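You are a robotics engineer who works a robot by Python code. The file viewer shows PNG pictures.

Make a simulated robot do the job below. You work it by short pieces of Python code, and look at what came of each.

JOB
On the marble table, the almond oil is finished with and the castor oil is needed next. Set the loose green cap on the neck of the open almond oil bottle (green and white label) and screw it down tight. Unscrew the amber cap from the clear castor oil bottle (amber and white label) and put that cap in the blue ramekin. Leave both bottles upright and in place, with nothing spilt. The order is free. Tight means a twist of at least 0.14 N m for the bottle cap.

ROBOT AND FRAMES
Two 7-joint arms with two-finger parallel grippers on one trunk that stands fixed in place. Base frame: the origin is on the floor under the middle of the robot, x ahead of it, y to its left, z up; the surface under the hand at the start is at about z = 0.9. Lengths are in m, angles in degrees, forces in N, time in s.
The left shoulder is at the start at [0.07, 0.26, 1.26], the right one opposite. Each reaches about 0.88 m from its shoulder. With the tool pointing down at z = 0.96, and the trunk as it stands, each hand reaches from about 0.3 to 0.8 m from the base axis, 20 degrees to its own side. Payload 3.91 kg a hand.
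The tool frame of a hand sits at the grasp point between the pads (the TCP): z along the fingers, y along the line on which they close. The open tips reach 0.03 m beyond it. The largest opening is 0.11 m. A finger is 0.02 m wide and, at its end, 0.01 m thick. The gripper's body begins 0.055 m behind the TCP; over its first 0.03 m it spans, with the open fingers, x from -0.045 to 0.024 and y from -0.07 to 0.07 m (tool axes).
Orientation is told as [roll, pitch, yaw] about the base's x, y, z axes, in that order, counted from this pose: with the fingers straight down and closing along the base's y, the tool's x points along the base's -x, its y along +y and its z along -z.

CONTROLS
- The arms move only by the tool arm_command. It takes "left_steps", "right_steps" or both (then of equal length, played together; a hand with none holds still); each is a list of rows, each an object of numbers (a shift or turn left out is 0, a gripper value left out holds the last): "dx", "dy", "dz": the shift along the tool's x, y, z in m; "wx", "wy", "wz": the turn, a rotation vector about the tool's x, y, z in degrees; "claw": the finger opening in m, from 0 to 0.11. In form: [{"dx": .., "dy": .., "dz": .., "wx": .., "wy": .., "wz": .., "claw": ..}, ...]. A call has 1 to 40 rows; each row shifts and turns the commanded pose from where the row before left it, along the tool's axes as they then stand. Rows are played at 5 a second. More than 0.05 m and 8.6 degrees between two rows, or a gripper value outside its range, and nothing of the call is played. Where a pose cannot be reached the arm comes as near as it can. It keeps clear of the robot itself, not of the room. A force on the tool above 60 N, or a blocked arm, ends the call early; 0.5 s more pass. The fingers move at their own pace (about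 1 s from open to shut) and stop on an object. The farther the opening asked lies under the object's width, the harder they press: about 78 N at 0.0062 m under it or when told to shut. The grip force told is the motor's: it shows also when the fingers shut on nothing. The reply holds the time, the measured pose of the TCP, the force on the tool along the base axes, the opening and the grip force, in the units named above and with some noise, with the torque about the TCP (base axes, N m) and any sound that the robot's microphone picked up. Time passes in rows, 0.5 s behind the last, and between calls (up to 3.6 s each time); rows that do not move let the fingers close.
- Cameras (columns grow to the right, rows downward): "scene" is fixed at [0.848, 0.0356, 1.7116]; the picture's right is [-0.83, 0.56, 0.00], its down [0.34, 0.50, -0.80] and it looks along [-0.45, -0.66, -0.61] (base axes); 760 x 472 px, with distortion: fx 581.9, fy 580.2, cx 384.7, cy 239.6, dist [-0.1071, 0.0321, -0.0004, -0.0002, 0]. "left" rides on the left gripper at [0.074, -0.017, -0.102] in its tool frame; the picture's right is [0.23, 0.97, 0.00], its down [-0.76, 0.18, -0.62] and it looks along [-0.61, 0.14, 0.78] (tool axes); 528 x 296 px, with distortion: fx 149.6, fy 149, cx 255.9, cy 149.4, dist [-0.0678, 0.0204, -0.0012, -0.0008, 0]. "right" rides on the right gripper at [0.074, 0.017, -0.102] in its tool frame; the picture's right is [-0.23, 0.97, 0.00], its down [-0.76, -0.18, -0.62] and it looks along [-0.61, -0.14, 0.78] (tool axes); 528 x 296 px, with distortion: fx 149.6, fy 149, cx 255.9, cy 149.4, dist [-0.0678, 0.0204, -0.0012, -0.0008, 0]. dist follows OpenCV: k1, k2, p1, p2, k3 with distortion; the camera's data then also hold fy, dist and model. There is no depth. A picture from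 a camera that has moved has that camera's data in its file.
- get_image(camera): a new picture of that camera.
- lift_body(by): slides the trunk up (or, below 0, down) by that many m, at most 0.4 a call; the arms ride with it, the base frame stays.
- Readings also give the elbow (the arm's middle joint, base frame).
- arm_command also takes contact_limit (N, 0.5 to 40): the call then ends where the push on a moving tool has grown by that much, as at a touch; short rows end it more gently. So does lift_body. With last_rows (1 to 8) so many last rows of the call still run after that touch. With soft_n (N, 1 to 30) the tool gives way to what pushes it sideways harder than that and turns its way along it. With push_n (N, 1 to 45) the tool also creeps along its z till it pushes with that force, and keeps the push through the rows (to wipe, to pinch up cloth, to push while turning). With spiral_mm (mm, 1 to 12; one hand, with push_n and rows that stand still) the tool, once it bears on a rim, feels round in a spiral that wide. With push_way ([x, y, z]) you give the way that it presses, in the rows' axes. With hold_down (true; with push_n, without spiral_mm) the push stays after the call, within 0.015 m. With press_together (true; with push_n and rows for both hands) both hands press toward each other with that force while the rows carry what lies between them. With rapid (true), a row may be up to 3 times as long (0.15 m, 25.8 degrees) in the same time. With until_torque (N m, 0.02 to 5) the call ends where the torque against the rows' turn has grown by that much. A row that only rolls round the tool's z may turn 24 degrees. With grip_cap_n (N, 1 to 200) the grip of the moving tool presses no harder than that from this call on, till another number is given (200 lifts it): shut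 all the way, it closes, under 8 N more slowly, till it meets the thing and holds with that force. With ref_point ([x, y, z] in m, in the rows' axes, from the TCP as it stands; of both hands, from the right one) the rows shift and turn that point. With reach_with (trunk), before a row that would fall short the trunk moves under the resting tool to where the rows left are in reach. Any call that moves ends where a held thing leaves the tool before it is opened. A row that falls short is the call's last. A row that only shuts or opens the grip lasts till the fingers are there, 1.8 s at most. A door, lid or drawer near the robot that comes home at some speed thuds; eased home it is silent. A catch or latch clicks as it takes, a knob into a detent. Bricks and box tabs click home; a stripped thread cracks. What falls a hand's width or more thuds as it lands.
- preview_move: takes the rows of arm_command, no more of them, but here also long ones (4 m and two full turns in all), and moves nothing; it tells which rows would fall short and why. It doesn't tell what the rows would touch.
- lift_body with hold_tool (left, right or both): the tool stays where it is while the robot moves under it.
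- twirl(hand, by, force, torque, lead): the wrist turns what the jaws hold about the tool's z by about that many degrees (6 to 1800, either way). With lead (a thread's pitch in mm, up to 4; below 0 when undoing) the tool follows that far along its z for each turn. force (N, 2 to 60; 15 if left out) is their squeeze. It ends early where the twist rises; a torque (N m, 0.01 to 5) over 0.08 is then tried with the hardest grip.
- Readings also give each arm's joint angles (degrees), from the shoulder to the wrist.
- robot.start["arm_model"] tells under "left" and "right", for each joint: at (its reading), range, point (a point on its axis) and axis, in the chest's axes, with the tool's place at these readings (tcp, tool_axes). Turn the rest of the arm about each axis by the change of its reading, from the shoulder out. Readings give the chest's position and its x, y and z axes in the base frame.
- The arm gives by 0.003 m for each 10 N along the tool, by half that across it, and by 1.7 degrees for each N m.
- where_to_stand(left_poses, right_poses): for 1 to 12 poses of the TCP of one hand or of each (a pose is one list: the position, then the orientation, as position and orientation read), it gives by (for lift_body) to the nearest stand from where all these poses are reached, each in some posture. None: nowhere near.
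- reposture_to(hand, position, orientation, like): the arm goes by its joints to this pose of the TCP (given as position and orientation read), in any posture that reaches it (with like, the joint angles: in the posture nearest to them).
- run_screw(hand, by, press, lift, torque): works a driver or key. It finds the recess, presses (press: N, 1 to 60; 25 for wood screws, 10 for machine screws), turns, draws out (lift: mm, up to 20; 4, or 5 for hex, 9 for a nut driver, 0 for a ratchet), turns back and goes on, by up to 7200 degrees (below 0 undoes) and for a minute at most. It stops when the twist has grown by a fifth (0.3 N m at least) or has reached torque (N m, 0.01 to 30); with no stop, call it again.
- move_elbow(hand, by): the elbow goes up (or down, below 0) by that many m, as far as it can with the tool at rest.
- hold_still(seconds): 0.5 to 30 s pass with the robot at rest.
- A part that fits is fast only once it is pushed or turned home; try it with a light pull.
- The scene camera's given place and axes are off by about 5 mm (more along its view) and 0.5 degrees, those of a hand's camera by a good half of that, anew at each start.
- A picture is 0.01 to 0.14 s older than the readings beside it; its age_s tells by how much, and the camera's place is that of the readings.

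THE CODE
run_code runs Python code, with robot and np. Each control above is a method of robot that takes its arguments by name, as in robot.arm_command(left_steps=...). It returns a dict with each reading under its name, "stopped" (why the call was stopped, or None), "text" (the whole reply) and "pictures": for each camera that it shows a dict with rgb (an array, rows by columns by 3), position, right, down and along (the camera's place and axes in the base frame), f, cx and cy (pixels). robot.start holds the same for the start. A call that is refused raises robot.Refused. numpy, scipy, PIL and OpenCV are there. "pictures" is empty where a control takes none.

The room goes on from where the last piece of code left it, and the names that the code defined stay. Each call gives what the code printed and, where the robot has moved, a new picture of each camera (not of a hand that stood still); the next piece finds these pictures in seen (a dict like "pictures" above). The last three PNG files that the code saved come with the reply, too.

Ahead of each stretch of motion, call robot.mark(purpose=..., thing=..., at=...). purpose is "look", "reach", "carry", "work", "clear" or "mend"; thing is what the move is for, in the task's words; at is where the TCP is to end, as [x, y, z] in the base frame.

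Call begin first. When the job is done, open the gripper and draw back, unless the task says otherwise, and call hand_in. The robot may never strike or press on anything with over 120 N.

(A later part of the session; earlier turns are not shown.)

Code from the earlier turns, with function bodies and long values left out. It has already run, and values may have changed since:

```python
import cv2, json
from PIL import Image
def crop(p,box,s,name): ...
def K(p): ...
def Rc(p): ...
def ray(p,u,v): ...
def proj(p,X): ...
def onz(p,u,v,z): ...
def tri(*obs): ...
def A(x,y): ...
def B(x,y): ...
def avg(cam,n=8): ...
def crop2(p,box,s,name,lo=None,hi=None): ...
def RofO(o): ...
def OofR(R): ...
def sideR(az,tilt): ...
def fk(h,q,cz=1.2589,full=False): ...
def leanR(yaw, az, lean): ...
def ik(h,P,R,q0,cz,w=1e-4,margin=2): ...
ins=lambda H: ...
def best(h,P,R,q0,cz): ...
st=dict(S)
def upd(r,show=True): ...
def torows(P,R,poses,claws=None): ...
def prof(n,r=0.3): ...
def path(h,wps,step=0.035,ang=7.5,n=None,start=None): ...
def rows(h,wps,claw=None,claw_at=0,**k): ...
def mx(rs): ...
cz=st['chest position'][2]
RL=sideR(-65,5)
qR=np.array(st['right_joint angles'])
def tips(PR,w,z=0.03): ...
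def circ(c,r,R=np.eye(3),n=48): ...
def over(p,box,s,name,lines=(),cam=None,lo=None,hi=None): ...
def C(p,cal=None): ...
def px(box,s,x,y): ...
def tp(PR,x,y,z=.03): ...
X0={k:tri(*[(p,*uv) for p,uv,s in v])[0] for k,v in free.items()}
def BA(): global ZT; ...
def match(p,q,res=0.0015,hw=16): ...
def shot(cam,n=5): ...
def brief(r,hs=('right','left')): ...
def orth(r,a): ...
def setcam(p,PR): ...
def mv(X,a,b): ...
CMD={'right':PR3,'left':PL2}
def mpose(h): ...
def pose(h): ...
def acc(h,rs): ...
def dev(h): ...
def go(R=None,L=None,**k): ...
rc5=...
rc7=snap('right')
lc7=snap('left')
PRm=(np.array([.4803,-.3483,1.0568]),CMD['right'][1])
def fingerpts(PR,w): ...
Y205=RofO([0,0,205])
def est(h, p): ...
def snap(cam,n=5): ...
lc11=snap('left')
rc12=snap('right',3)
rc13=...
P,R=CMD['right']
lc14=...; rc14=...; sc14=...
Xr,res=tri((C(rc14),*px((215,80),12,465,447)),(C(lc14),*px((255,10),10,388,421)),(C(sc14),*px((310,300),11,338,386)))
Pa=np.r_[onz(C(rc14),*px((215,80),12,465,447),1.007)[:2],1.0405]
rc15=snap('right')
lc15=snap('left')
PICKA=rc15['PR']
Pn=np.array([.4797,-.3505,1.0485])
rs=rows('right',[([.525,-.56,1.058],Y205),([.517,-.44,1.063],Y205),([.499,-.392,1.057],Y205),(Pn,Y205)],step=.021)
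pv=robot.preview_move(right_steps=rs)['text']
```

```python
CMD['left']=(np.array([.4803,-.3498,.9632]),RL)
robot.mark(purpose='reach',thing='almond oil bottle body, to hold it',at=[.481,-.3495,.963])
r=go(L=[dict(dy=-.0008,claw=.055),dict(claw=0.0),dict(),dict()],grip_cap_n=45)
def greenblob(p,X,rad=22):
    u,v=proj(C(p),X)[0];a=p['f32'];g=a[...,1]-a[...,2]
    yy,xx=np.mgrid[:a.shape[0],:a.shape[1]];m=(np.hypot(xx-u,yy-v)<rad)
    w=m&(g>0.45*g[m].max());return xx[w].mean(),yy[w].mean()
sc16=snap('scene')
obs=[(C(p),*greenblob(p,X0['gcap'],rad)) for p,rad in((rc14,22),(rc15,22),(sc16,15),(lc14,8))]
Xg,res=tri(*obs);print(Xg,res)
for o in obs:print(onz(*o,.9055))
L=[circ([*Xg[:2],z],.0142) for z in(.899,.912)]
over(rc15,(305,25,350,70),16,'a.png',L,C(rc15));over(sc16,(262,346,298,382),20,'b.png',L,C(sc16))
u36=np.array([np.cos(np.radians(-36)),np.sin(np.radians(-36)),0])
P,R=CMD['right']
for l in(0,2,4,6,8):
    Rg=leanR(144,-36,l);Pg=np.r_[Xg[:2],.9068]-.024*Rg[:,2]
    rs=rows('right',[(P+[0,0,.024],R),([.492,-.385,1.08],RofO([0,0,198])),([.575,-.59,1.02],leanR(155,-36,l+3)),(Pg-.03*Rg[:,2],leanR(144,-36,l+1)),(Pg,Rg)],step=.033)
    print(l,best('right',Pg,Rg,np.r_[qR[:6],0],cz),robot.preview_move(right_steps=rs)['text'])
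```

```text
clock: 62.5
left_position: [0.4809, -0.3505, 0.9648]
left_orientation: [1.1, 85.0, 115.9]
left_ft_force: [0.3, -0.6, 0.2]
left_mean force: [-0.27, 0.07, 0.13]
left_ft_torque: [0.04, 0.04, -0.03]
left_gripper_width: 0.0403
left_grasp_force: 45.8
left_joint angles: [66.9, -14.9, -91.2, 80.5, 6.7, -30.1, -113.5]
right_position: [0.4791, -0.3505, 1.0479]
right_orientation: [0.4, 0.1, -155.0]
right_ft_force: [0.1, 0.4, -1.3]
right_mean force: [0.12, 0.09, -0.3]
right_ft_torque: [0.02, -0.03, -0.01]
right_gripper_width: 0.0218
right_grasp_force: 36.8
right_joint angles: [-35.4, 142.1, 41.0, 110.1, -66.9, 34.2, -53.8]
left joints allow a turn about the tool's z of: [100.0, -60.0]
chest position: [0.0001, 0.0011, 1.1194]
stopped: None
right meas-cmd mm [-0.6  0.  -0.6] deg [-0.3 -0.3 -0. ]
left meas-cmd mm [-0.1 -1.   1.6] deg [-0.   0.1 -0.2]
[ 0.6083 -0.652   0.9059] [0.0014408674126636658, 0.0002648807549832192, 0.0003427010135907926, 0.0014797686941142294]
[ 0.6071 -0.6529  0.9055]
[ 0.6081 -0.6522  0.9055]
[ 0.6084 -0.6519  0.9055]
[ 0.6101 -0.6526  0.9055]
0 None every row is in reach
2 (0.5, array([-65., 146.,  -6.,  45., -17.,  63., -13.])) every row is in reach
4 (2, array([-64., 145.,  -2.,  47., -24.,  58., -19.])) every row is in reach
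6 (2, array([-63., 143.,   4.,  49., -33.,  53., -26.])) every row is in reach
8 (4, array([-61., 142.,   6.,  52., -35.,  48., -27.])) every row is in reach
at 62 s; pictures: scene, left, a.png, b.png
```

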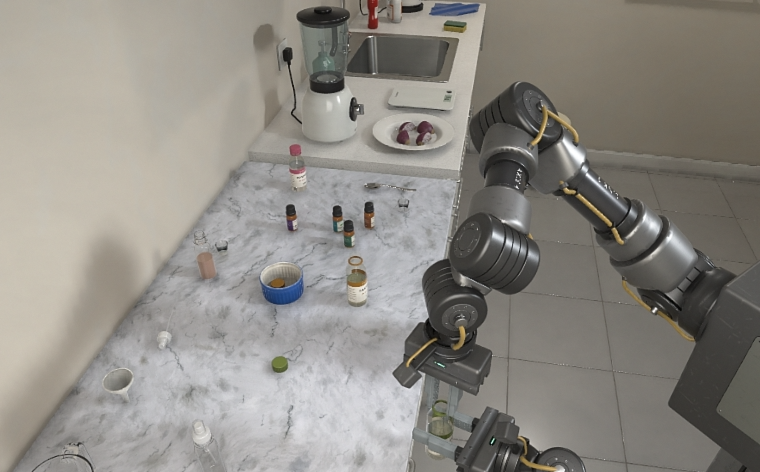

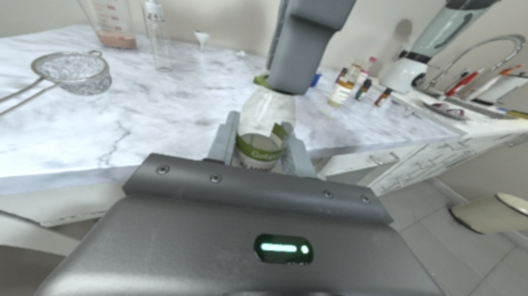

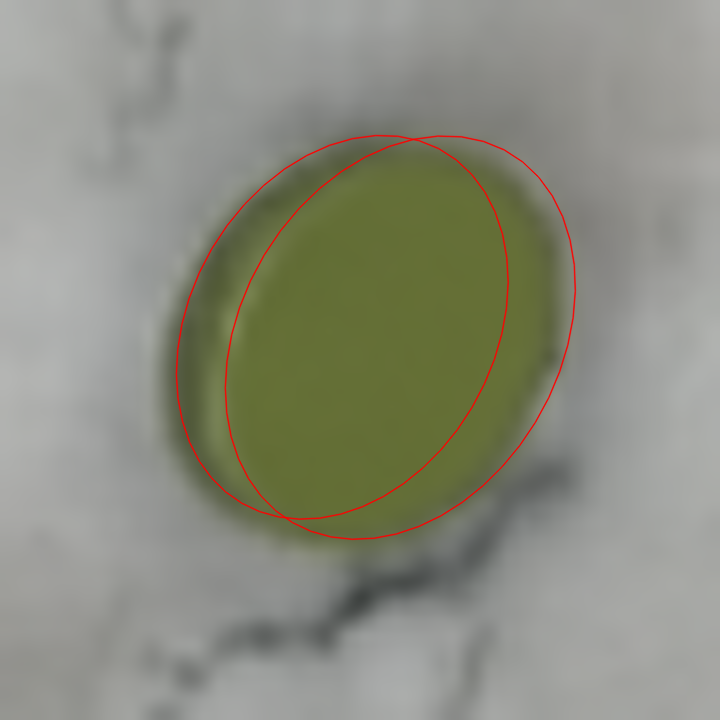

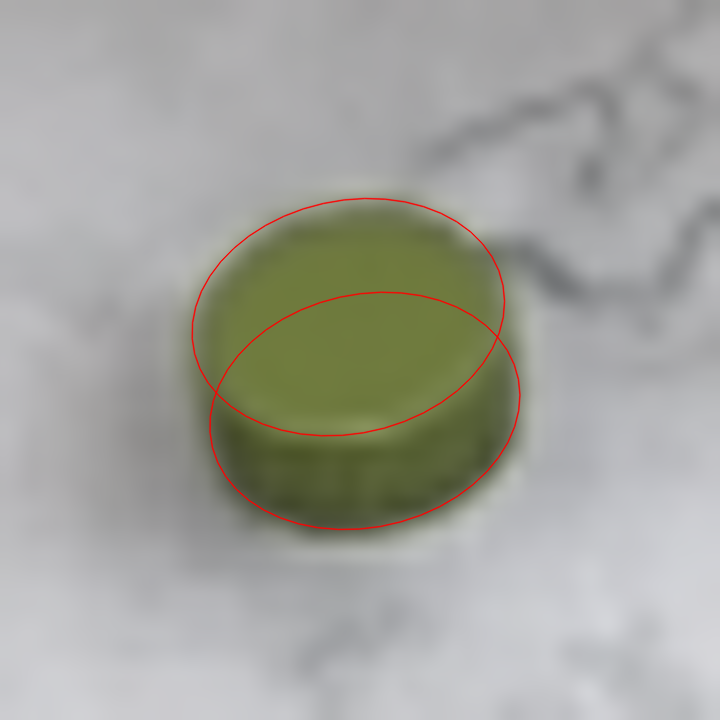

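```python
NECK=np.array([.4792,-.3501,1.0477])
robot.mark(purpose='clear',thing='neck of the almond oil bottle',at=[.4792,-.3501,1.072])
r=go(R=[dict(claw=.045)])
rc17=snap('right');lc17=snap('left');print(rc17['PR'][0],lc17['PR'][0])
Rg=RofO([0,0,144]);Pg=np.array([.6078,-.652,.944])
P,R=CMD['right']
rs=rows('right',[(P+[0,0,.024],R),([.492,-.385,1.08],RofO([0,0,198])),([.575,-.59,1.02],leanR(155,-36,3)),(Pg+[-.003,.002,.025],leanR(144,-36,1)),(Pg,Rg)],step=.033);print(mx(rs))
pv=robot.preview_move(right_steps=rs)['text'];print(pv)
if pv.startswith('every') and st['left_gripper_width']>.039:
    robot.mark(purpose='reach',thing='loose green cap',at=Pg.tolist())
    r=go(R=rs)
    rc18=snap('right');lc18=snap('left',8);sc18=snap('scene');print(rc18['PR'][0])
    L=[circ([*Xg[:2],z],.0142) for z in(.899,.912)]+tips(rc18['PR'],.045)
    over(rc18,(215,85,300,155),12,'a.png',L,C(rc18));over(sc18,(250,330,310,385),15,'b.png',L,C(sc18));over(lc18,(225,20,345,120),8,'c.png',L,C(lc18))
```

```text
clock: 63.0
left_position: [0.4802, -0.3503, 0.9629]
left_orientation: [0.8, 85.1, 115.6]
left_ft_force: [0.6, -0.2, -0.4]
left_mean force: [-0.02, 0.04, 0.06]
left_ft_torque: [0.05, -0.05, -0.01]
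left_gripper_width: 0.0403
left_grasp_force: 45.4
left_joint angles: [66.8, -14.9, -91.3, 80.4, 6.8, -30.1, -113.5]
right_position: [0.4802, -0.3493, 1.047]
right_orientation: [0.3, 0.1, -155.0]
right_ft_force: [-1.1, -0.5, -0.2]
right_mean force: [-0.29, 0.07, -0.34]
right_ft_torque: [0.0, -0.02, 0.02]
right_gripper_width: 0.0447
right_grasp_force: 0.2
right_joint angles: [-35.5, 142.1, 40.9, 110.1, -66.9, 34.1, -53.9]
right joints allow a turn about the tool's z of: [220.0, -120.0]
chest position: [0.0001, 0.0011, 1.1194]
stopped: None
right meas-cmd mm [ 0.5  1.2 -1.5] deg [-0.2 -0.2 -0. ]
left meas-cmd mm [-0.8 -0.8 -0.3] deg [-0.1  0.  -0.2]
[ 0.4796 -0.3499  1.0468] [ 0.4805 -0.3499  0.9627]
(17, np.float64(0.03265829137165167), np.float64(6.262614682902575))
every row is in reach
clock: 66.8
left_position: [0.4803, -0.3503, 0.963]
left_orientation: [1.0, 85.0, 115.7]
left_ft_force: [0.0, 0.0, 0.8]
left_ft_torque: [0.01, -0.02, 0.02]
left_gripper_width: 0.0403
left_grasp_force: 46.0
left_joint angles: [66.8, -14.9, -91.3, 80.4, 6.8, -30.0, -113.6]
right_position: [0.6081, -0.6492, 0.9449]
right_orientation: [0.1, 0.3, 144.1]
right_ft_force: [-0.1, 0.1, 0.1]
right_ft_torque: [0.0, 0.03, -0.01]
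right_gripper_width: 0.0447
right_grasp_force: 0.0
right_joint angles: [-66.4, 146.3, -5.4, 40.5, -20.9, 67.5, -16.9]
right joints allow a turn about the tool's z of: [190.0, -190.0]
chest position: [0.0002, -0.0006, 1.1202]
stopped: None
right meas-cmd mm [0.3 2.8 0.9] deg [-0.3 -0.2  0.1]
left meas-cmd mm [-0.7 -0.8 -0.2] deg [-0.   0.1 -0.3]
[ 0.6086 -0.6492  0.9452]
at 67 s; pictures: scene, right, a.png, b.png, c.png
```

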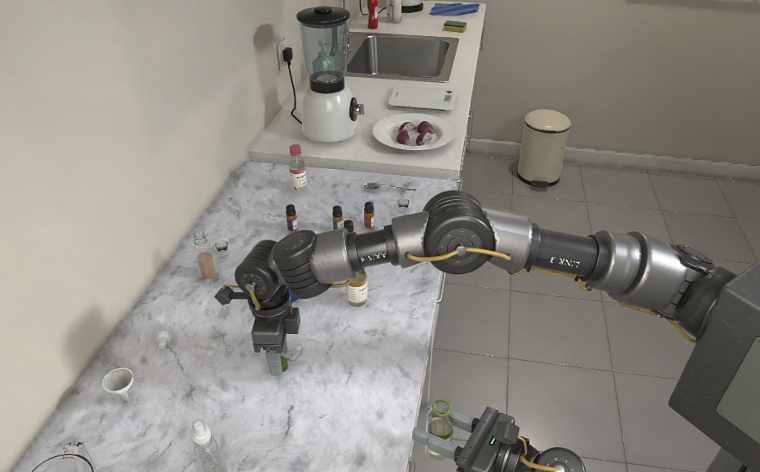

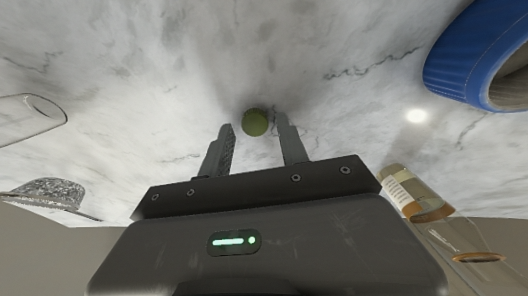

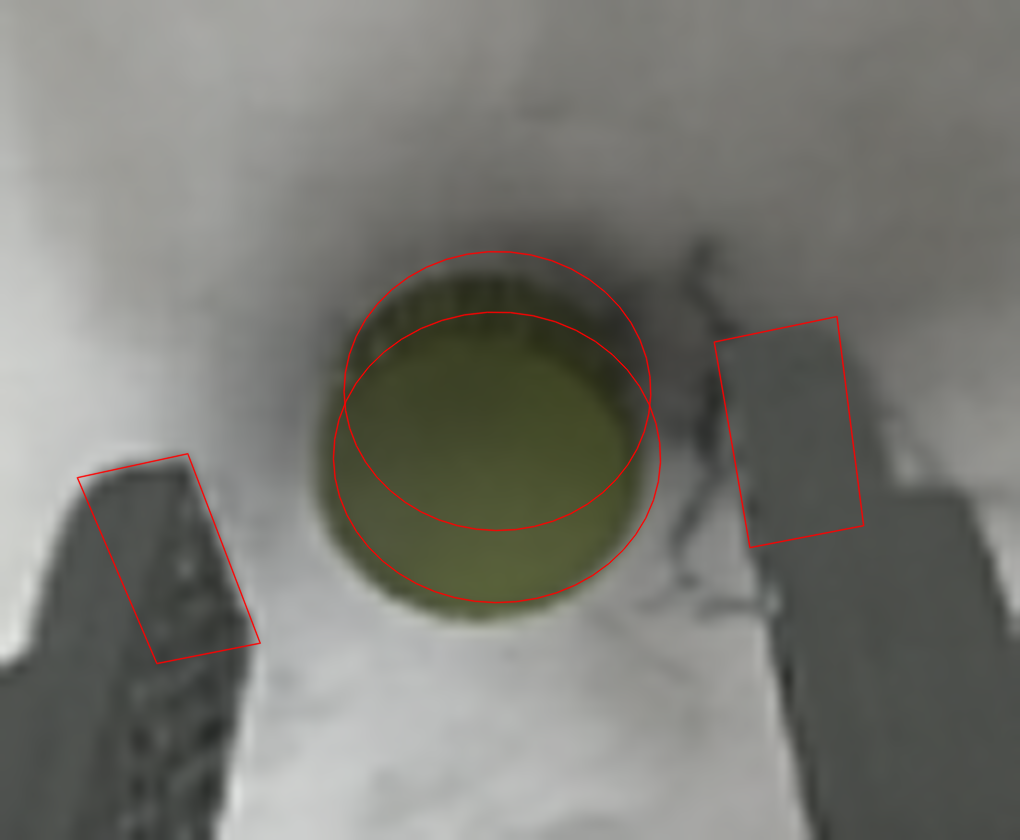

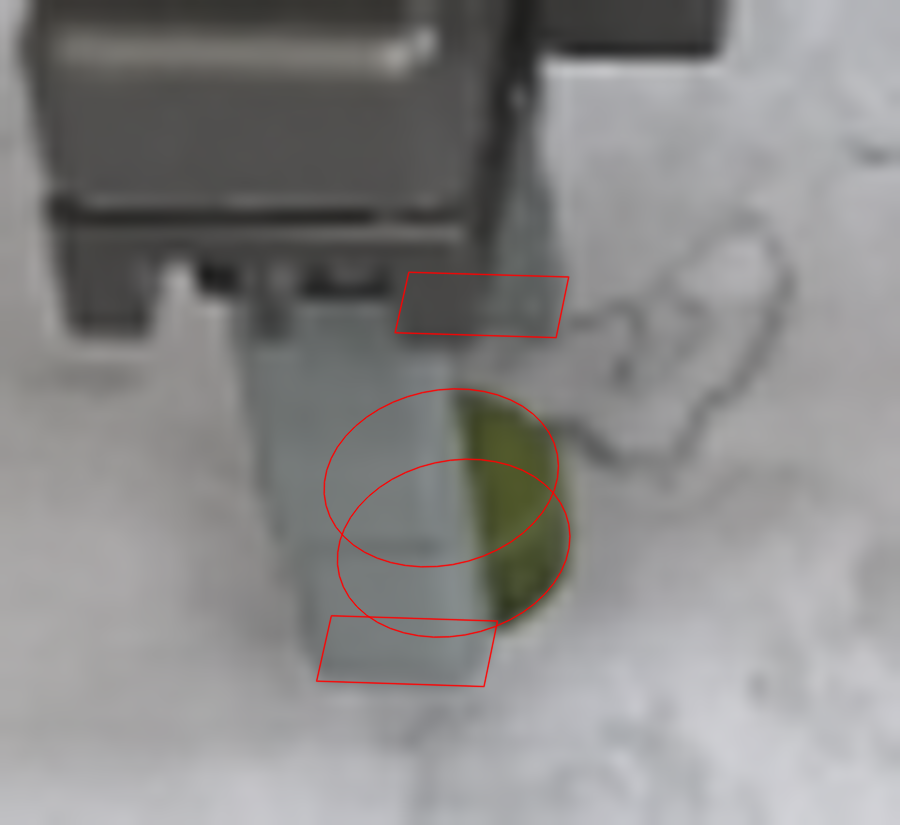

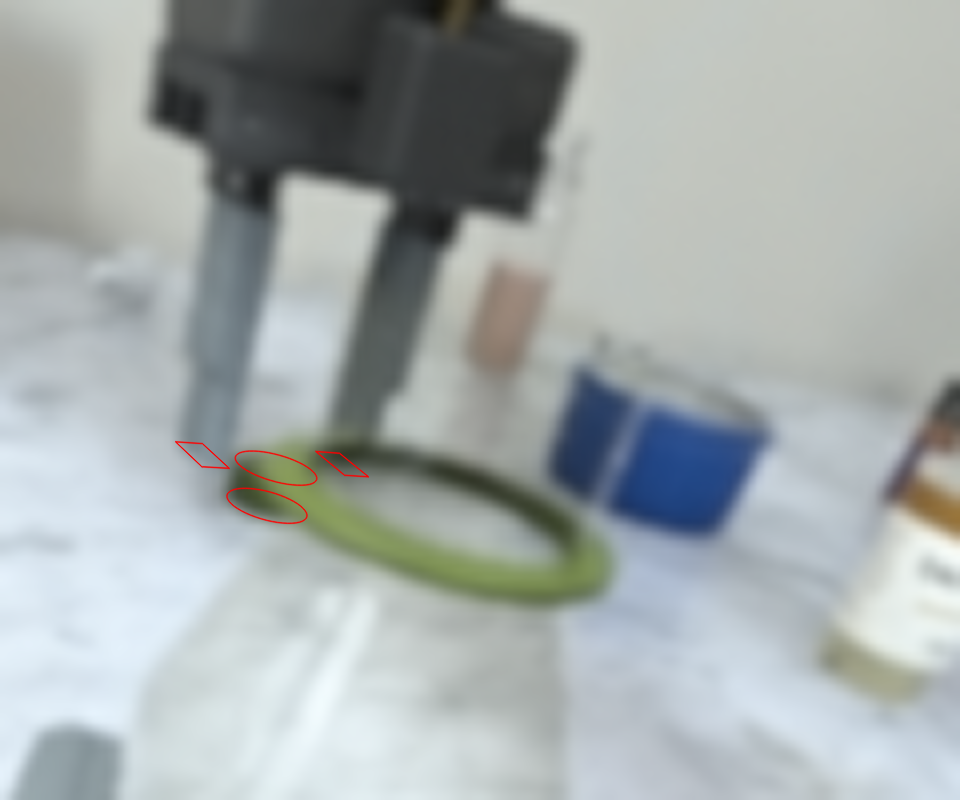

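```python
Xt=onz(C(rc18),*px((215,85),12,480,475),.912);print(Xt,rc18['PR'][1].T@(Xt-rc18['PR'][0]))
CMD['right']=(rc18['PR'][0],CMD['right'][1])
Pg=np.r_[Xt[:2],.9308]
robot.mark(purpose='reach',thing='loose green cap',at=Pg.tolist())
r=go(R=rows('right',[(Pg,Rg)],claw=.038,n=5),contact_limit=5)
rc19=snap('right');print(rc19['PR'][0])
Image.fromarray(np.hstack([over(p,(225,100,285,155),10,None,[circ(tp(p['PR'],0,0,z),.0142) for z in(.0185,.031)],C(p)) for p in(rc5,rc19)])).save('a.png')
```

```text
[ 0.6088 -0.6503  0.912 ] [0.0006 0.0007 0.0332]
clock: 68.1
left_position: [0.4803, -0.3503, 0.963]
left_orientation: [1.0, 85.0, 115.7]
left_ft_force: [0.0, -0.1, 0.6]
left_ft_torque: [0.0, 0.0, -0.03]
left_gripper_width: 0.0403
left_grasp_force: 45.6
left_joint angles: [66.8, -14.9, -91.3, 80.4, 6.8, -30.0, -113.5]
right_position: [0.6076, -0.6503, 0.9303]
right_orientation: [0.1, 0.3, 144.0]
right_ft_force: [0.0, -0.1, 0.8]
right_ft_torque: [-0.01, 0.02, 0.05]
right_gripper_width: 0.0394
right_grasp_force: 0.1
right_joint angles: [-66.6, 146.1, -10.0, 42.8, -8.4, 66.0, -6.7]
right joints allow a turn about the tool's z of: [180.0, -170.0]
chest position: [0.0002, -0.0006, 1.12]
stopped: None
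right meas-cmd mm [-1.2 -0.  -0.5] deg [-0.3 -0.2 -0. ]
left meas-cmd mm [-0.7 -0.8 -0.2] deg [-0.   0.1 -0.3]
[ 0.6075 -0.6504  0.9307]
at 68 s; pictures: scene, right, a.png
```

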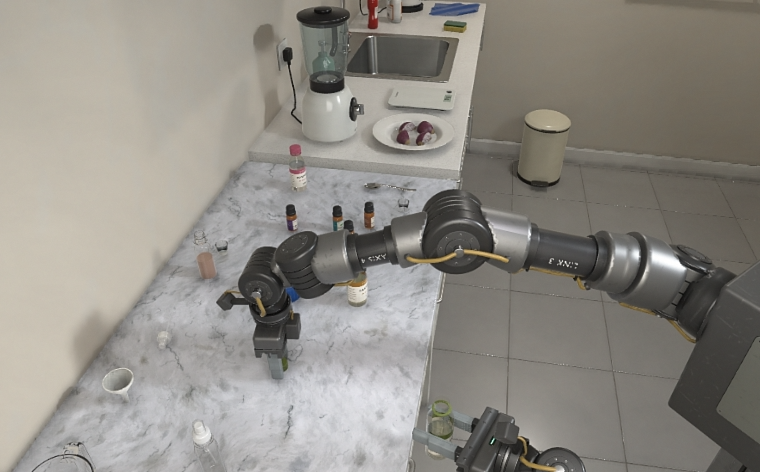

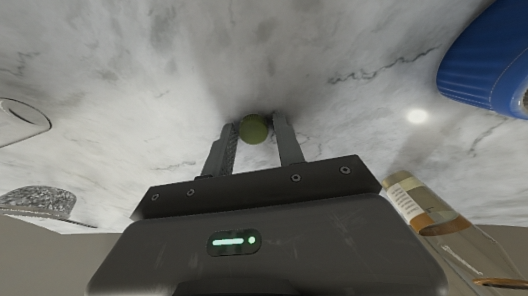

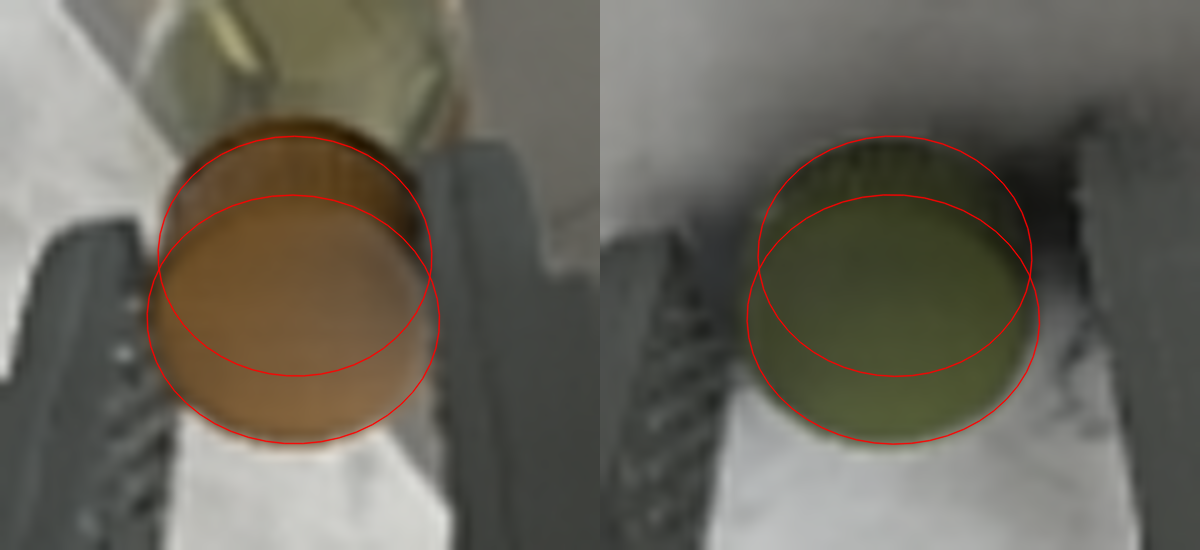

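```python
r=go(R=[dict(claw=0.0),dict()],grip_cap_n=40)
rc20=snap('right',3)
P,R=CMD['right'];Y310=RofO([0,0,310]);Ph=np.array([.4797,-.3503,1.0665])
rs=rows('right',[(P+[-.006,.004,.025],leanR(146,-36,1)),([.565,-.57,1.03],leanR(200,-36,3)),([.49,-.38,1.08],RofO([0,0,295])),(Ph,Y310)],step=.028,ang=8.2);print(mx(rs))
pv=robot.preview_move(right_steps=rs)['text'];print(pv)
if pv.startswith('every') and abs(st['right_gripper_width']-.0272)<.002:
    robot.mark(purpose='carry',thing='green cap, onto the almond oil bottle',at=Ph.tolist())
    r=go(R=rs)
    rc21=snap('right');lc21=snap('left',8);sc21=snap('scene');print(rc21['PR'][0],lc21['PR'][0])
    Xn=np.array([.4795,-.350,1.0135])
    L=[circ(tp(rc21['PR'],0,0,z),.0138) for z in(.018,.0305)]+[circ(Xn,.014),circ(Xn+[0,0,.0155],.011)]
    over(rc21,(220,85,290,155),13,'a.png',L,C(rc21));over(lc21,(225,0,365,120),8,'b.png',L,C(lc21));over(lc21,(225,0,365,120),8,'c.png',lo=120,hi=240)
```

```text
clock: 69.5
left_position: [0.4803, -0.3504, 0.963]
left_orientation: [1.0, 85.0, 115.7]
left_ft_force: [0.1, 0.4, -0.1]
left_mean force: [-0.3, -0.04, -0.08]
left_ft_torque: [0.01, 0.03, 0.01]
left_gripper_width: 0.0403
left_grasp_force: 45.7
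left_joint angles: [66.8, -14.9, -91.3, 80.4, 6.8, -30.0, -113.6]
right_position: [0.6075, -0.6518, 0.9306]
right_orientation: [0.1, 0.2, 144.0]
right_ft_force: [0.3, 0.5, 0.8]
right_mean force: [-0.17, -0.05, 0.25]
right_ft_torque: [0.0, -0.01, 0.02]
right_gripper_width: 0.0275
right_grasp_force: 38.4
right_joint angles: [-66.7, 146.1, -10.0, 42.5, -8.4, 66.3, -6.8]
right joints allow a turn about the tool's z of: [180.0, -170.0]
chest position: [0.0002, -0.0007, 1.1199]
stopped: None
right meas-cmd mm [-1.3 -1.5 -0.2] deg [-0.2 -0.1 -0. ]
left meas-cmd mm [-0.7 -0.9 -0.2] deg [-0.   0.1 -0.3]
(29, np.float64(0.018759844425384725), np.float64(8.066317653922008))
every row is in reach
clock: 75.5
left_position: [0.4803, -0.3504, 0.963]
left_orientation: [1.0, 85.0, 115.7]
left_ft_force: [0.1, 0.3, 1.1]
left_ft_torque: [-0.02, -0.01, 0.04]
left_gripper_width: 0.0403
left_grasp_force: 45.6
left_joint angles: [66.7, -14.9, -91.4, 80.4, 6.9, -30.0, -113.6]
right_position: [0.4793, -0.3501, 1.0639]
right_orientation: [0.1, -0.2, -50.1]
right_ft_force: [0.2, 0.7, -0.6]
right_ft_torque: [0.02, 0.01, 0.0]
right_gripper_width: 0.0275
right_grasp_force: 38.6
right_joint angles: [-32.4, 143.8, 38.1, 109.2, -65.5, 37.1, -159.7]
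right joints allow a turn about the tool's z of: [330.0, -10.0]
chest position: [0.0001, -0.0007, 1.1205]
stopped: None
right meas-cmd mm [-0.4  0.2 -2.6] deg [-0.1 -0.2 -0.1]
left meas-cmd mm [-0.7 -0.9 -0.2] deg [-0.   0.1 -0.3]
[ 0.4793 -0.351   1.0637] [ 0.4805 -0.35    0.9627]
at 76 s; pictures: scene, right, a.png, b.png, c.png
```

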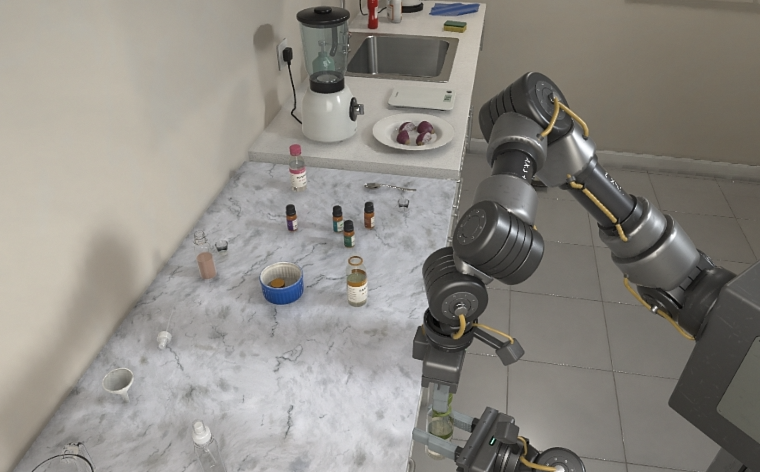

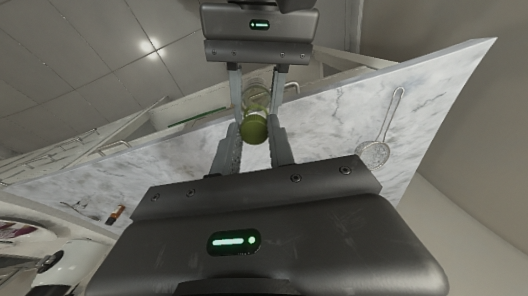

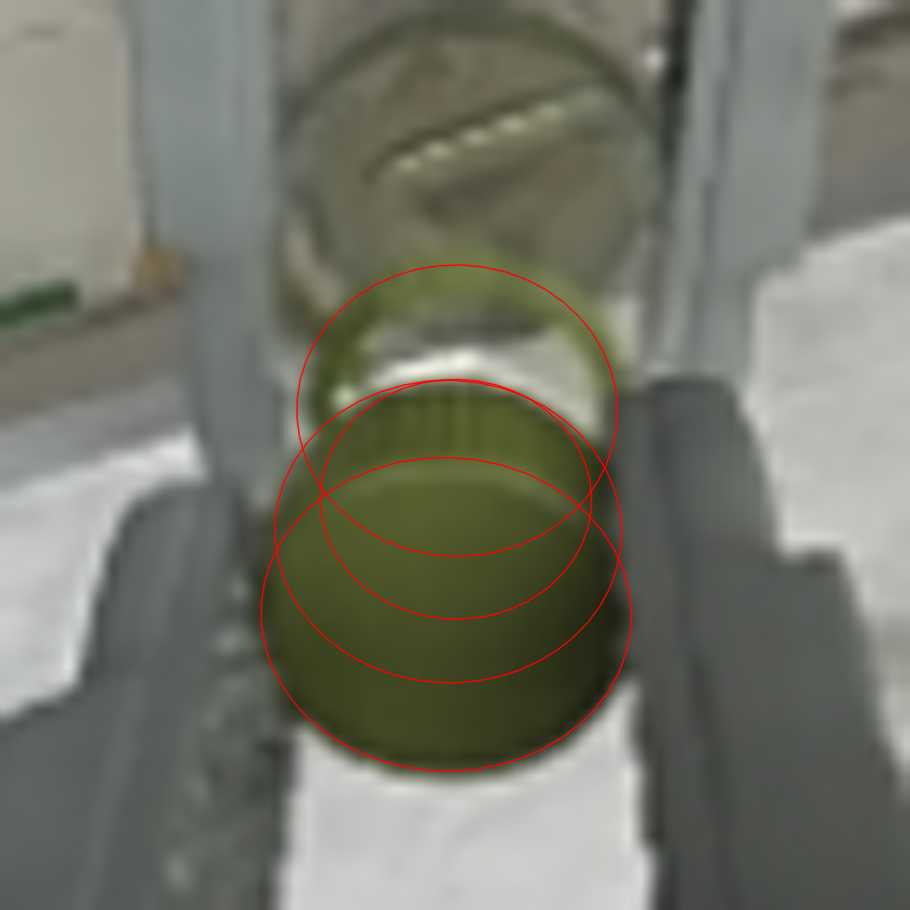

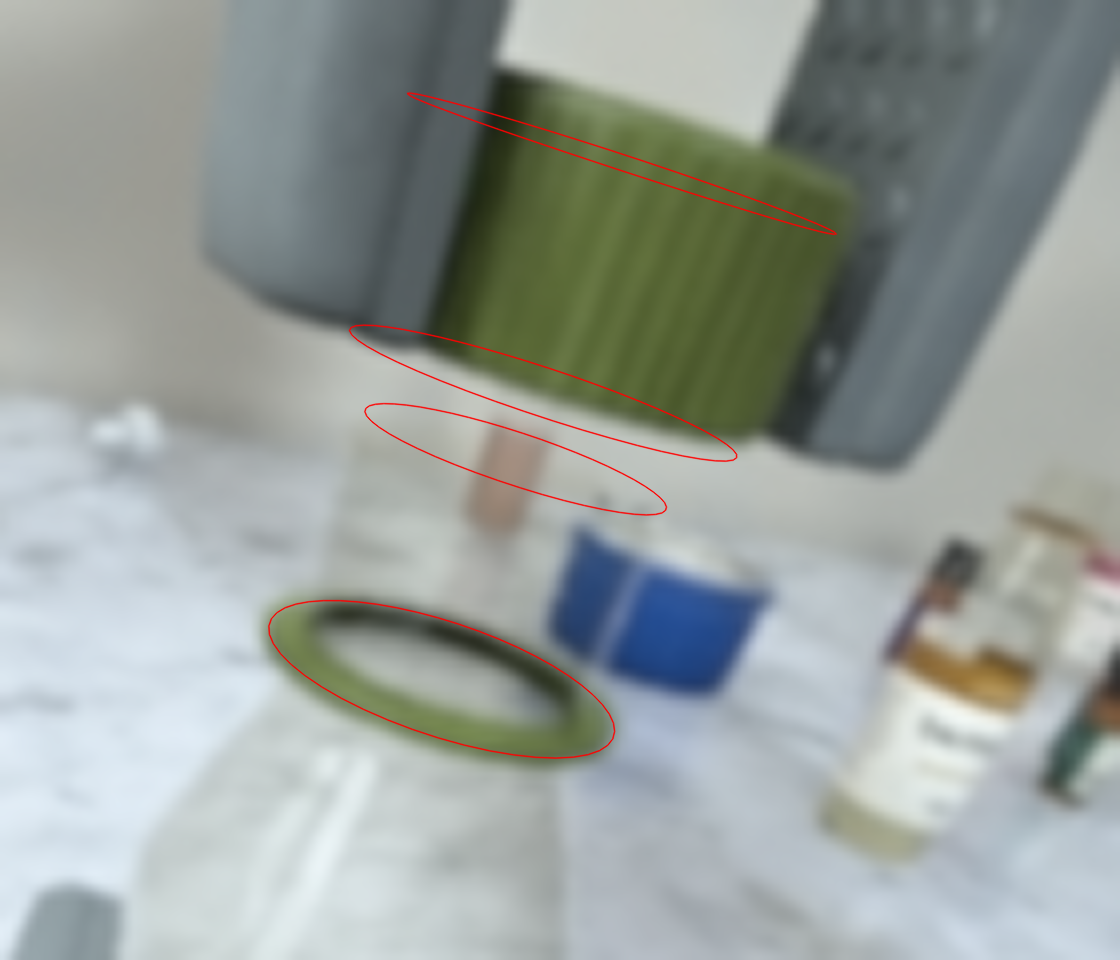

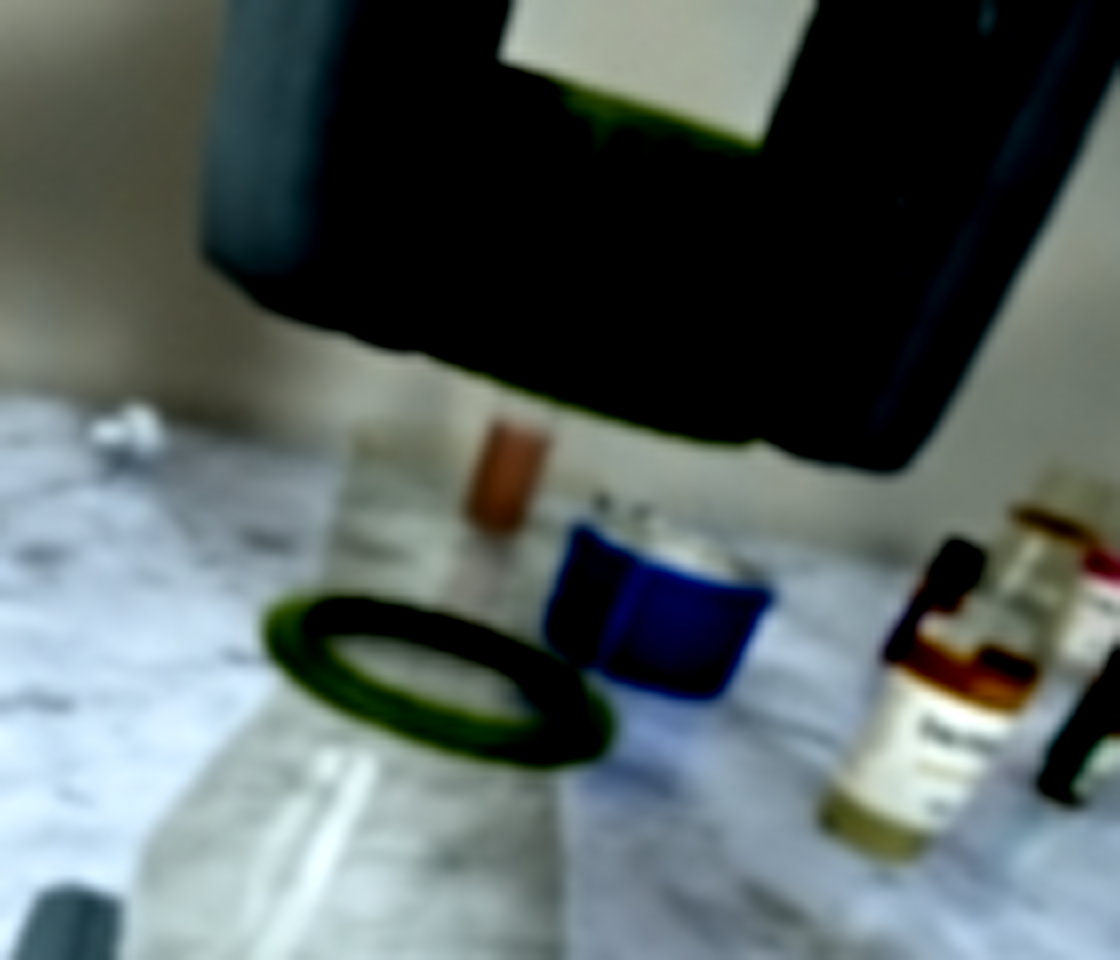

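```python
def azel(p,uv):
    o,d=ray(C(p),*uv);return np.degrees(np.arctan2(d[1],d[0])).round(2),np.degrees(np.arcsin(d[2])).round(2)
print('castor cap right',[azel(lc7,px((215,0),7,*q)) for q in((731,330),(700,410),(678,462))],'ring',[azel(lc7,px((215,0),7,*q)) for q in((611,622),(298,540))])
print('almond cap right',[azel(lc21,px((225,0),8,*q)) for q in((856,225),(815,315),(775,412))],'ring',[azel(lc21,px((225,0),8,*q)) for q in((619,730),(259,630))])
setcam(rc7,PRm)
def intool(p,uv,z):
    o,d=ray(C(p),*uv);P,R=p['PR'];o=R.T@(o-P);d=R.T@d;return o+d*(z-o[2])/d[2]
print('almond ring',intool(rc21,px((220,85),13,470,397),.0507))
ims=[]
for p,c in((rc7,(0,0,.042)),(rc17,(0,0,.0337)),(rc21,(.0012,.0018,.0507))):
    ims.append(over(p,(235,97,277,150),11,None,[circ(tp(p['PR'],*c),.0145)],C(p)))
Image.fromarray(np.hstack(ims)).save('a.png')
```

```text
castor cap right [(np.float64(-84.69), np.float64(-3.21)), (np.float64(-84.83), np.float64(-6.39)), (np.float64(-84.86), np.float64(-8.61))] ring [(np.float64(-84.98), np.float64(-16.05)), (np.float64(-68.22), np.float64(-16.94))]
almond cap right [(np.float64(-86.05), np.float64(1.93)), (np.float64(-86.02), np.float64(-0.82)), (np.float64(-86.14), np.float64(-4.01))] ring [(np.float64(-85.61), np.float64(-16.72)), (np.float64(-68.54), np.float64(-17.46))]
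almond ring [0.0022 0.0022 0.0507]
at 76 s; pictures: a.png
```

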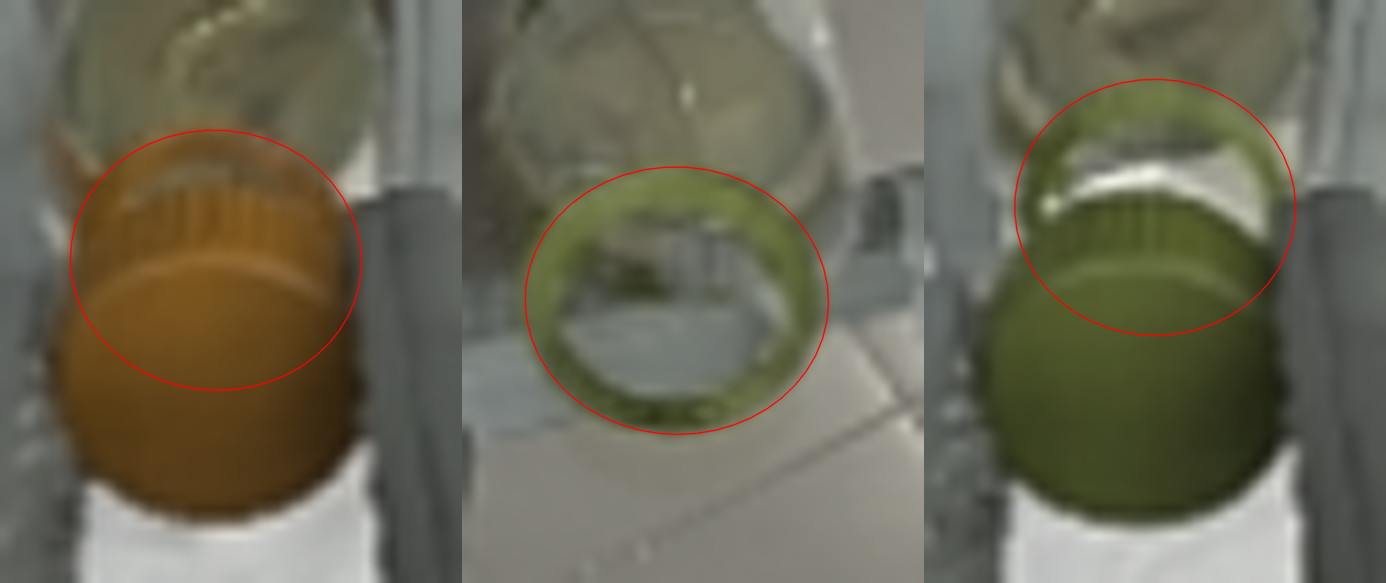

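```python
CMD['right']=(rc21['PR'][0],CMD['right'][1])
robot.mark(purpose='carry',thing='green cap, onto the almond oil bottle',at=[.4798,-.3487,1.051])
r=go(R=[dict(dx=.0009,dy=.0012,dz=.0005),dict(dx=.0005,dy=.0007,dz=.001)]+[dict(dz=.0015)]*7+[dict(dz=.001)]*4+[dict(),dict()],contact_limit=4)
rc22=snap('right');lc22=snap('left',8);print(rc22['PR'][0],lc22['PR'][0])
Image.fromarray(np.vstack([over(p,(225,10,365,110),7,None) for p in(lc7,lc22)])).save('a.png');over(rc22,(220,85,290,155),10,'b.png');
```

```text
clock: 77.8
left_position: [0.481, -0.3493, 0.961]
left_orientation: [1.1, 85.1, 115.9]
left_ft_force: [-0.1, -1.1, 0.8]
left_ft_torque: [0.0, 0.02, 0.01]
left_gripper_width: 0.0403
left_grasp_force: 44.8
left_joint angles: [66.6, -14.9, -91.5, 80.3, 7.0, -29.9, -113.7]
right_position: [0.4797, -0.3497, 1.0571]
right_orientation: [0.0, -0.3, -50.1]
right_ft_force: [-1.2, -0.5, -0.6]
right_ft_torque: [-0.02, 0.04, 0.01]
right_gripper_width: 0.0275
right_grasp_force: 38.2
right_joint angles: [-33.2, 143.7, 38.0, 109.6, -64.6, 36.1, -158.9]
right joints allow a turn about the tool's z of: [330.0, -10.0]
chest position: [0.0, -0.0004, 1.1205]
stopped in row 9 (right hand): the force on the tool changed by as much as was asked; the commanded pose now lies on the row's line, as far along as the tool got
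stopped: stopped in row 9 (right hand): the force on the tool changed by as much as was asked; the commanded pose now lies on the row's line, as far along as the tool got
right meas-cmd mm [0. 0. 0.] deg [0. 0. 0.]
left meas-cmd mm [-0.   0.2 -2.2] deg [-0.1  0.  -0.2]
[ 0.4798 -0.35    1.0575] [ 0.4807 -0.349   0.9611]
at 78 s; pictures: scene, right, a.png, b.png
```

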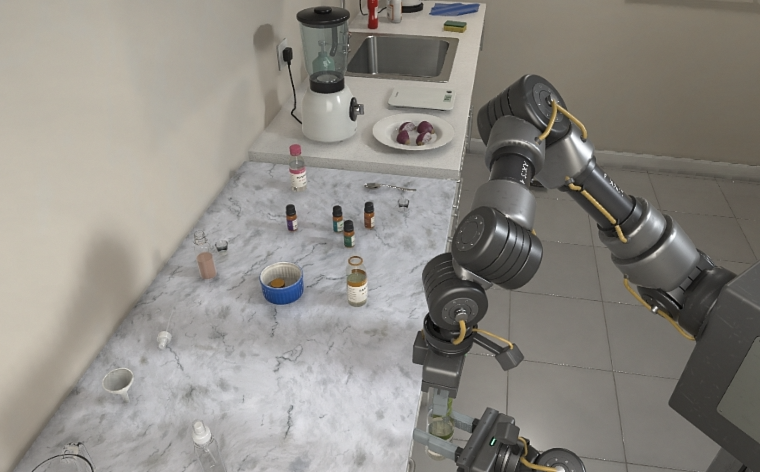

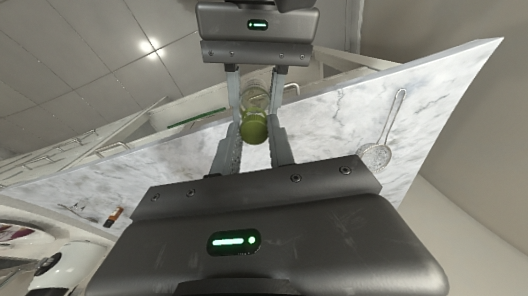

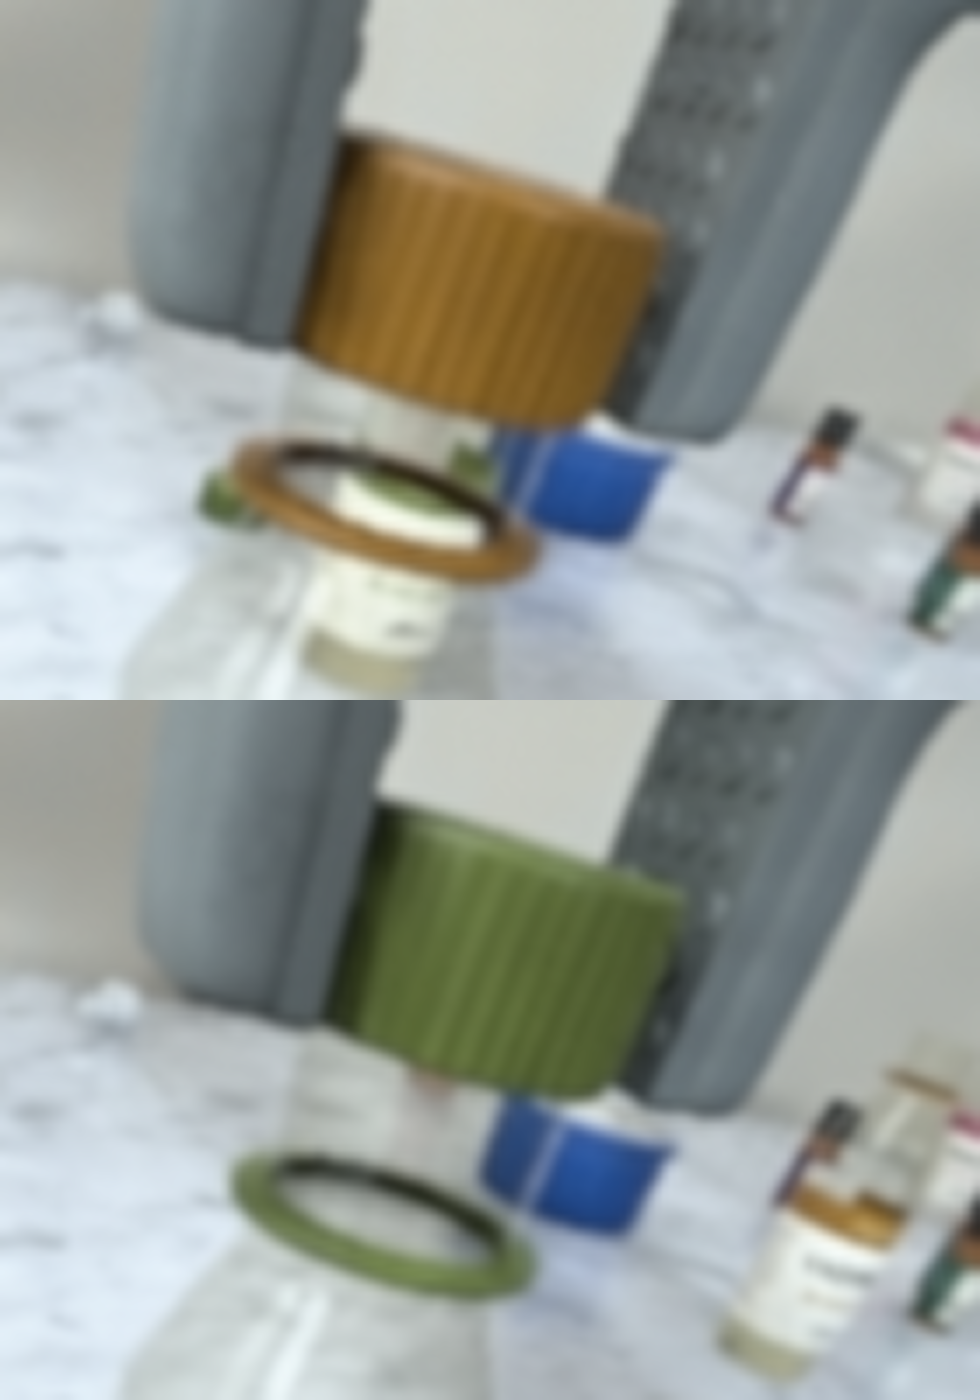

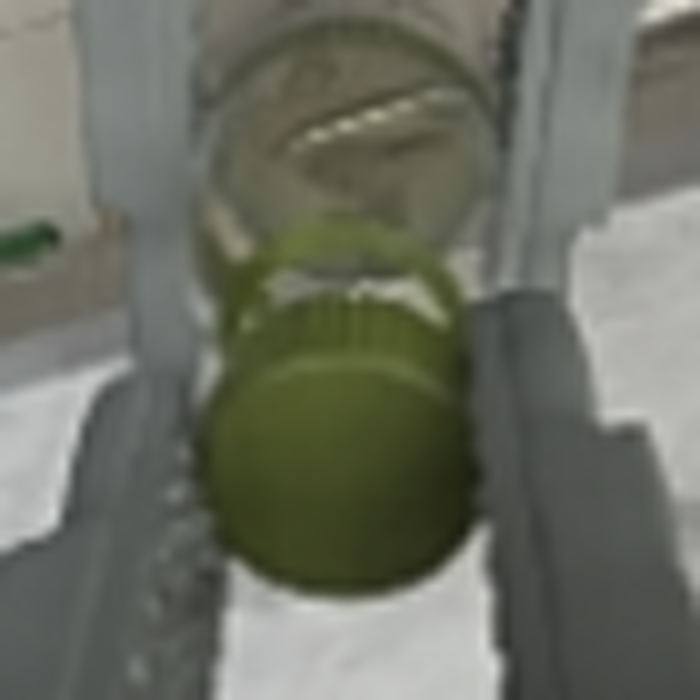

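```python
print('castor cap right',[azel(lc7,px((225,10),7,*q)) for q in((661,260),(630,340),(608,392))],'ring',[azel(lc7,px((225,10),7,*q)) for q in((541,552),(228,470))])
print('almond cap right',[azel(lc22,px((225,10),7,*q)) for q in((678,225),(648,300),(620,372))],'ring',[azel(lc22,px((225,10),7,*q)) for q in((539,568),(229,480))])
ims=[]
for p,c in((rc7,(0.0006,0,.042)),(rc22,(.0,.0,.046)),(rc22,(.0015,.0015,.046))):
    ims.append(over(p,(235,97,277,150),11,None,[circ(tp(p['PR'],*c),.0145)],C(p),lo=0,hi=170))
Image.fromarray(np.hstack(ims)).save('a.png')
def rect(p,X,zr=(-.008,.04),s=.00008):
    c=C(p);d=X-c['position'];d[2]=0;d/=np.linalg.norm(d);e=np.array([d[1],-d[0],0])
    a=np.arange(-.025,.025,s);b=np.arange(zr[1],zr[0],-s);A_,B_=np.meshgrid(a,b)
    uv=proj(c,X+A_.reshape(-1,1)*e+B_.reshape(-1,1)*[0,0,1]).astype(np.float32).reshape(*A_.shape,2)
    im=np.clip(cv2.remap(p['f32'].astype(np.float32),uv[...,0],uv[...,1],cv2.INTER_CUBIC),0,255).astype(np.uint8)
    for x in(-.014,0,.014):im[:,int((x+.025)/s)]=(255,0,0)
    for z in(0,.01,.02,.03):im[int((zr[1]-z)/s),::3]=(0,0,255)
    return im
def atd(p,uv,d):
    o,v=ray(C(p),*uv);return o+v*d/np.hypot(v[0],v[1])
Image.fromarray(np.hstack([rect(lc7,atd(lc7,px((225,10),7,383,509),.0965)),rect(lc22,atd(lc22,px((225,10),7,383,524),.0965))])).save('b.png')
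```

```text
castor cap right [(np.float64(-84.69), np.float64(-3.21)), (np.float64(-84.83), np.float64(-6.39)), (np.float64(-84.86), np.float64(-8.61))] ring [(np.float64(-84.98), np.float64(-16.05)), (np.float64(-68.22), np.float64(-16.94))]
almond cap right [(np.float64(-85.03), np.float64(-1.78)), (np.float64(-85.13), np.float64(-4.66)), (np.float64(-85.27), np.float64(-7.62))] ring [(np.float64(-85.51), np.float64(-16.69)), (np.float64(-68.7), np.float64(-17.35))]
at 78 s; pictures: a.png, b.png
```

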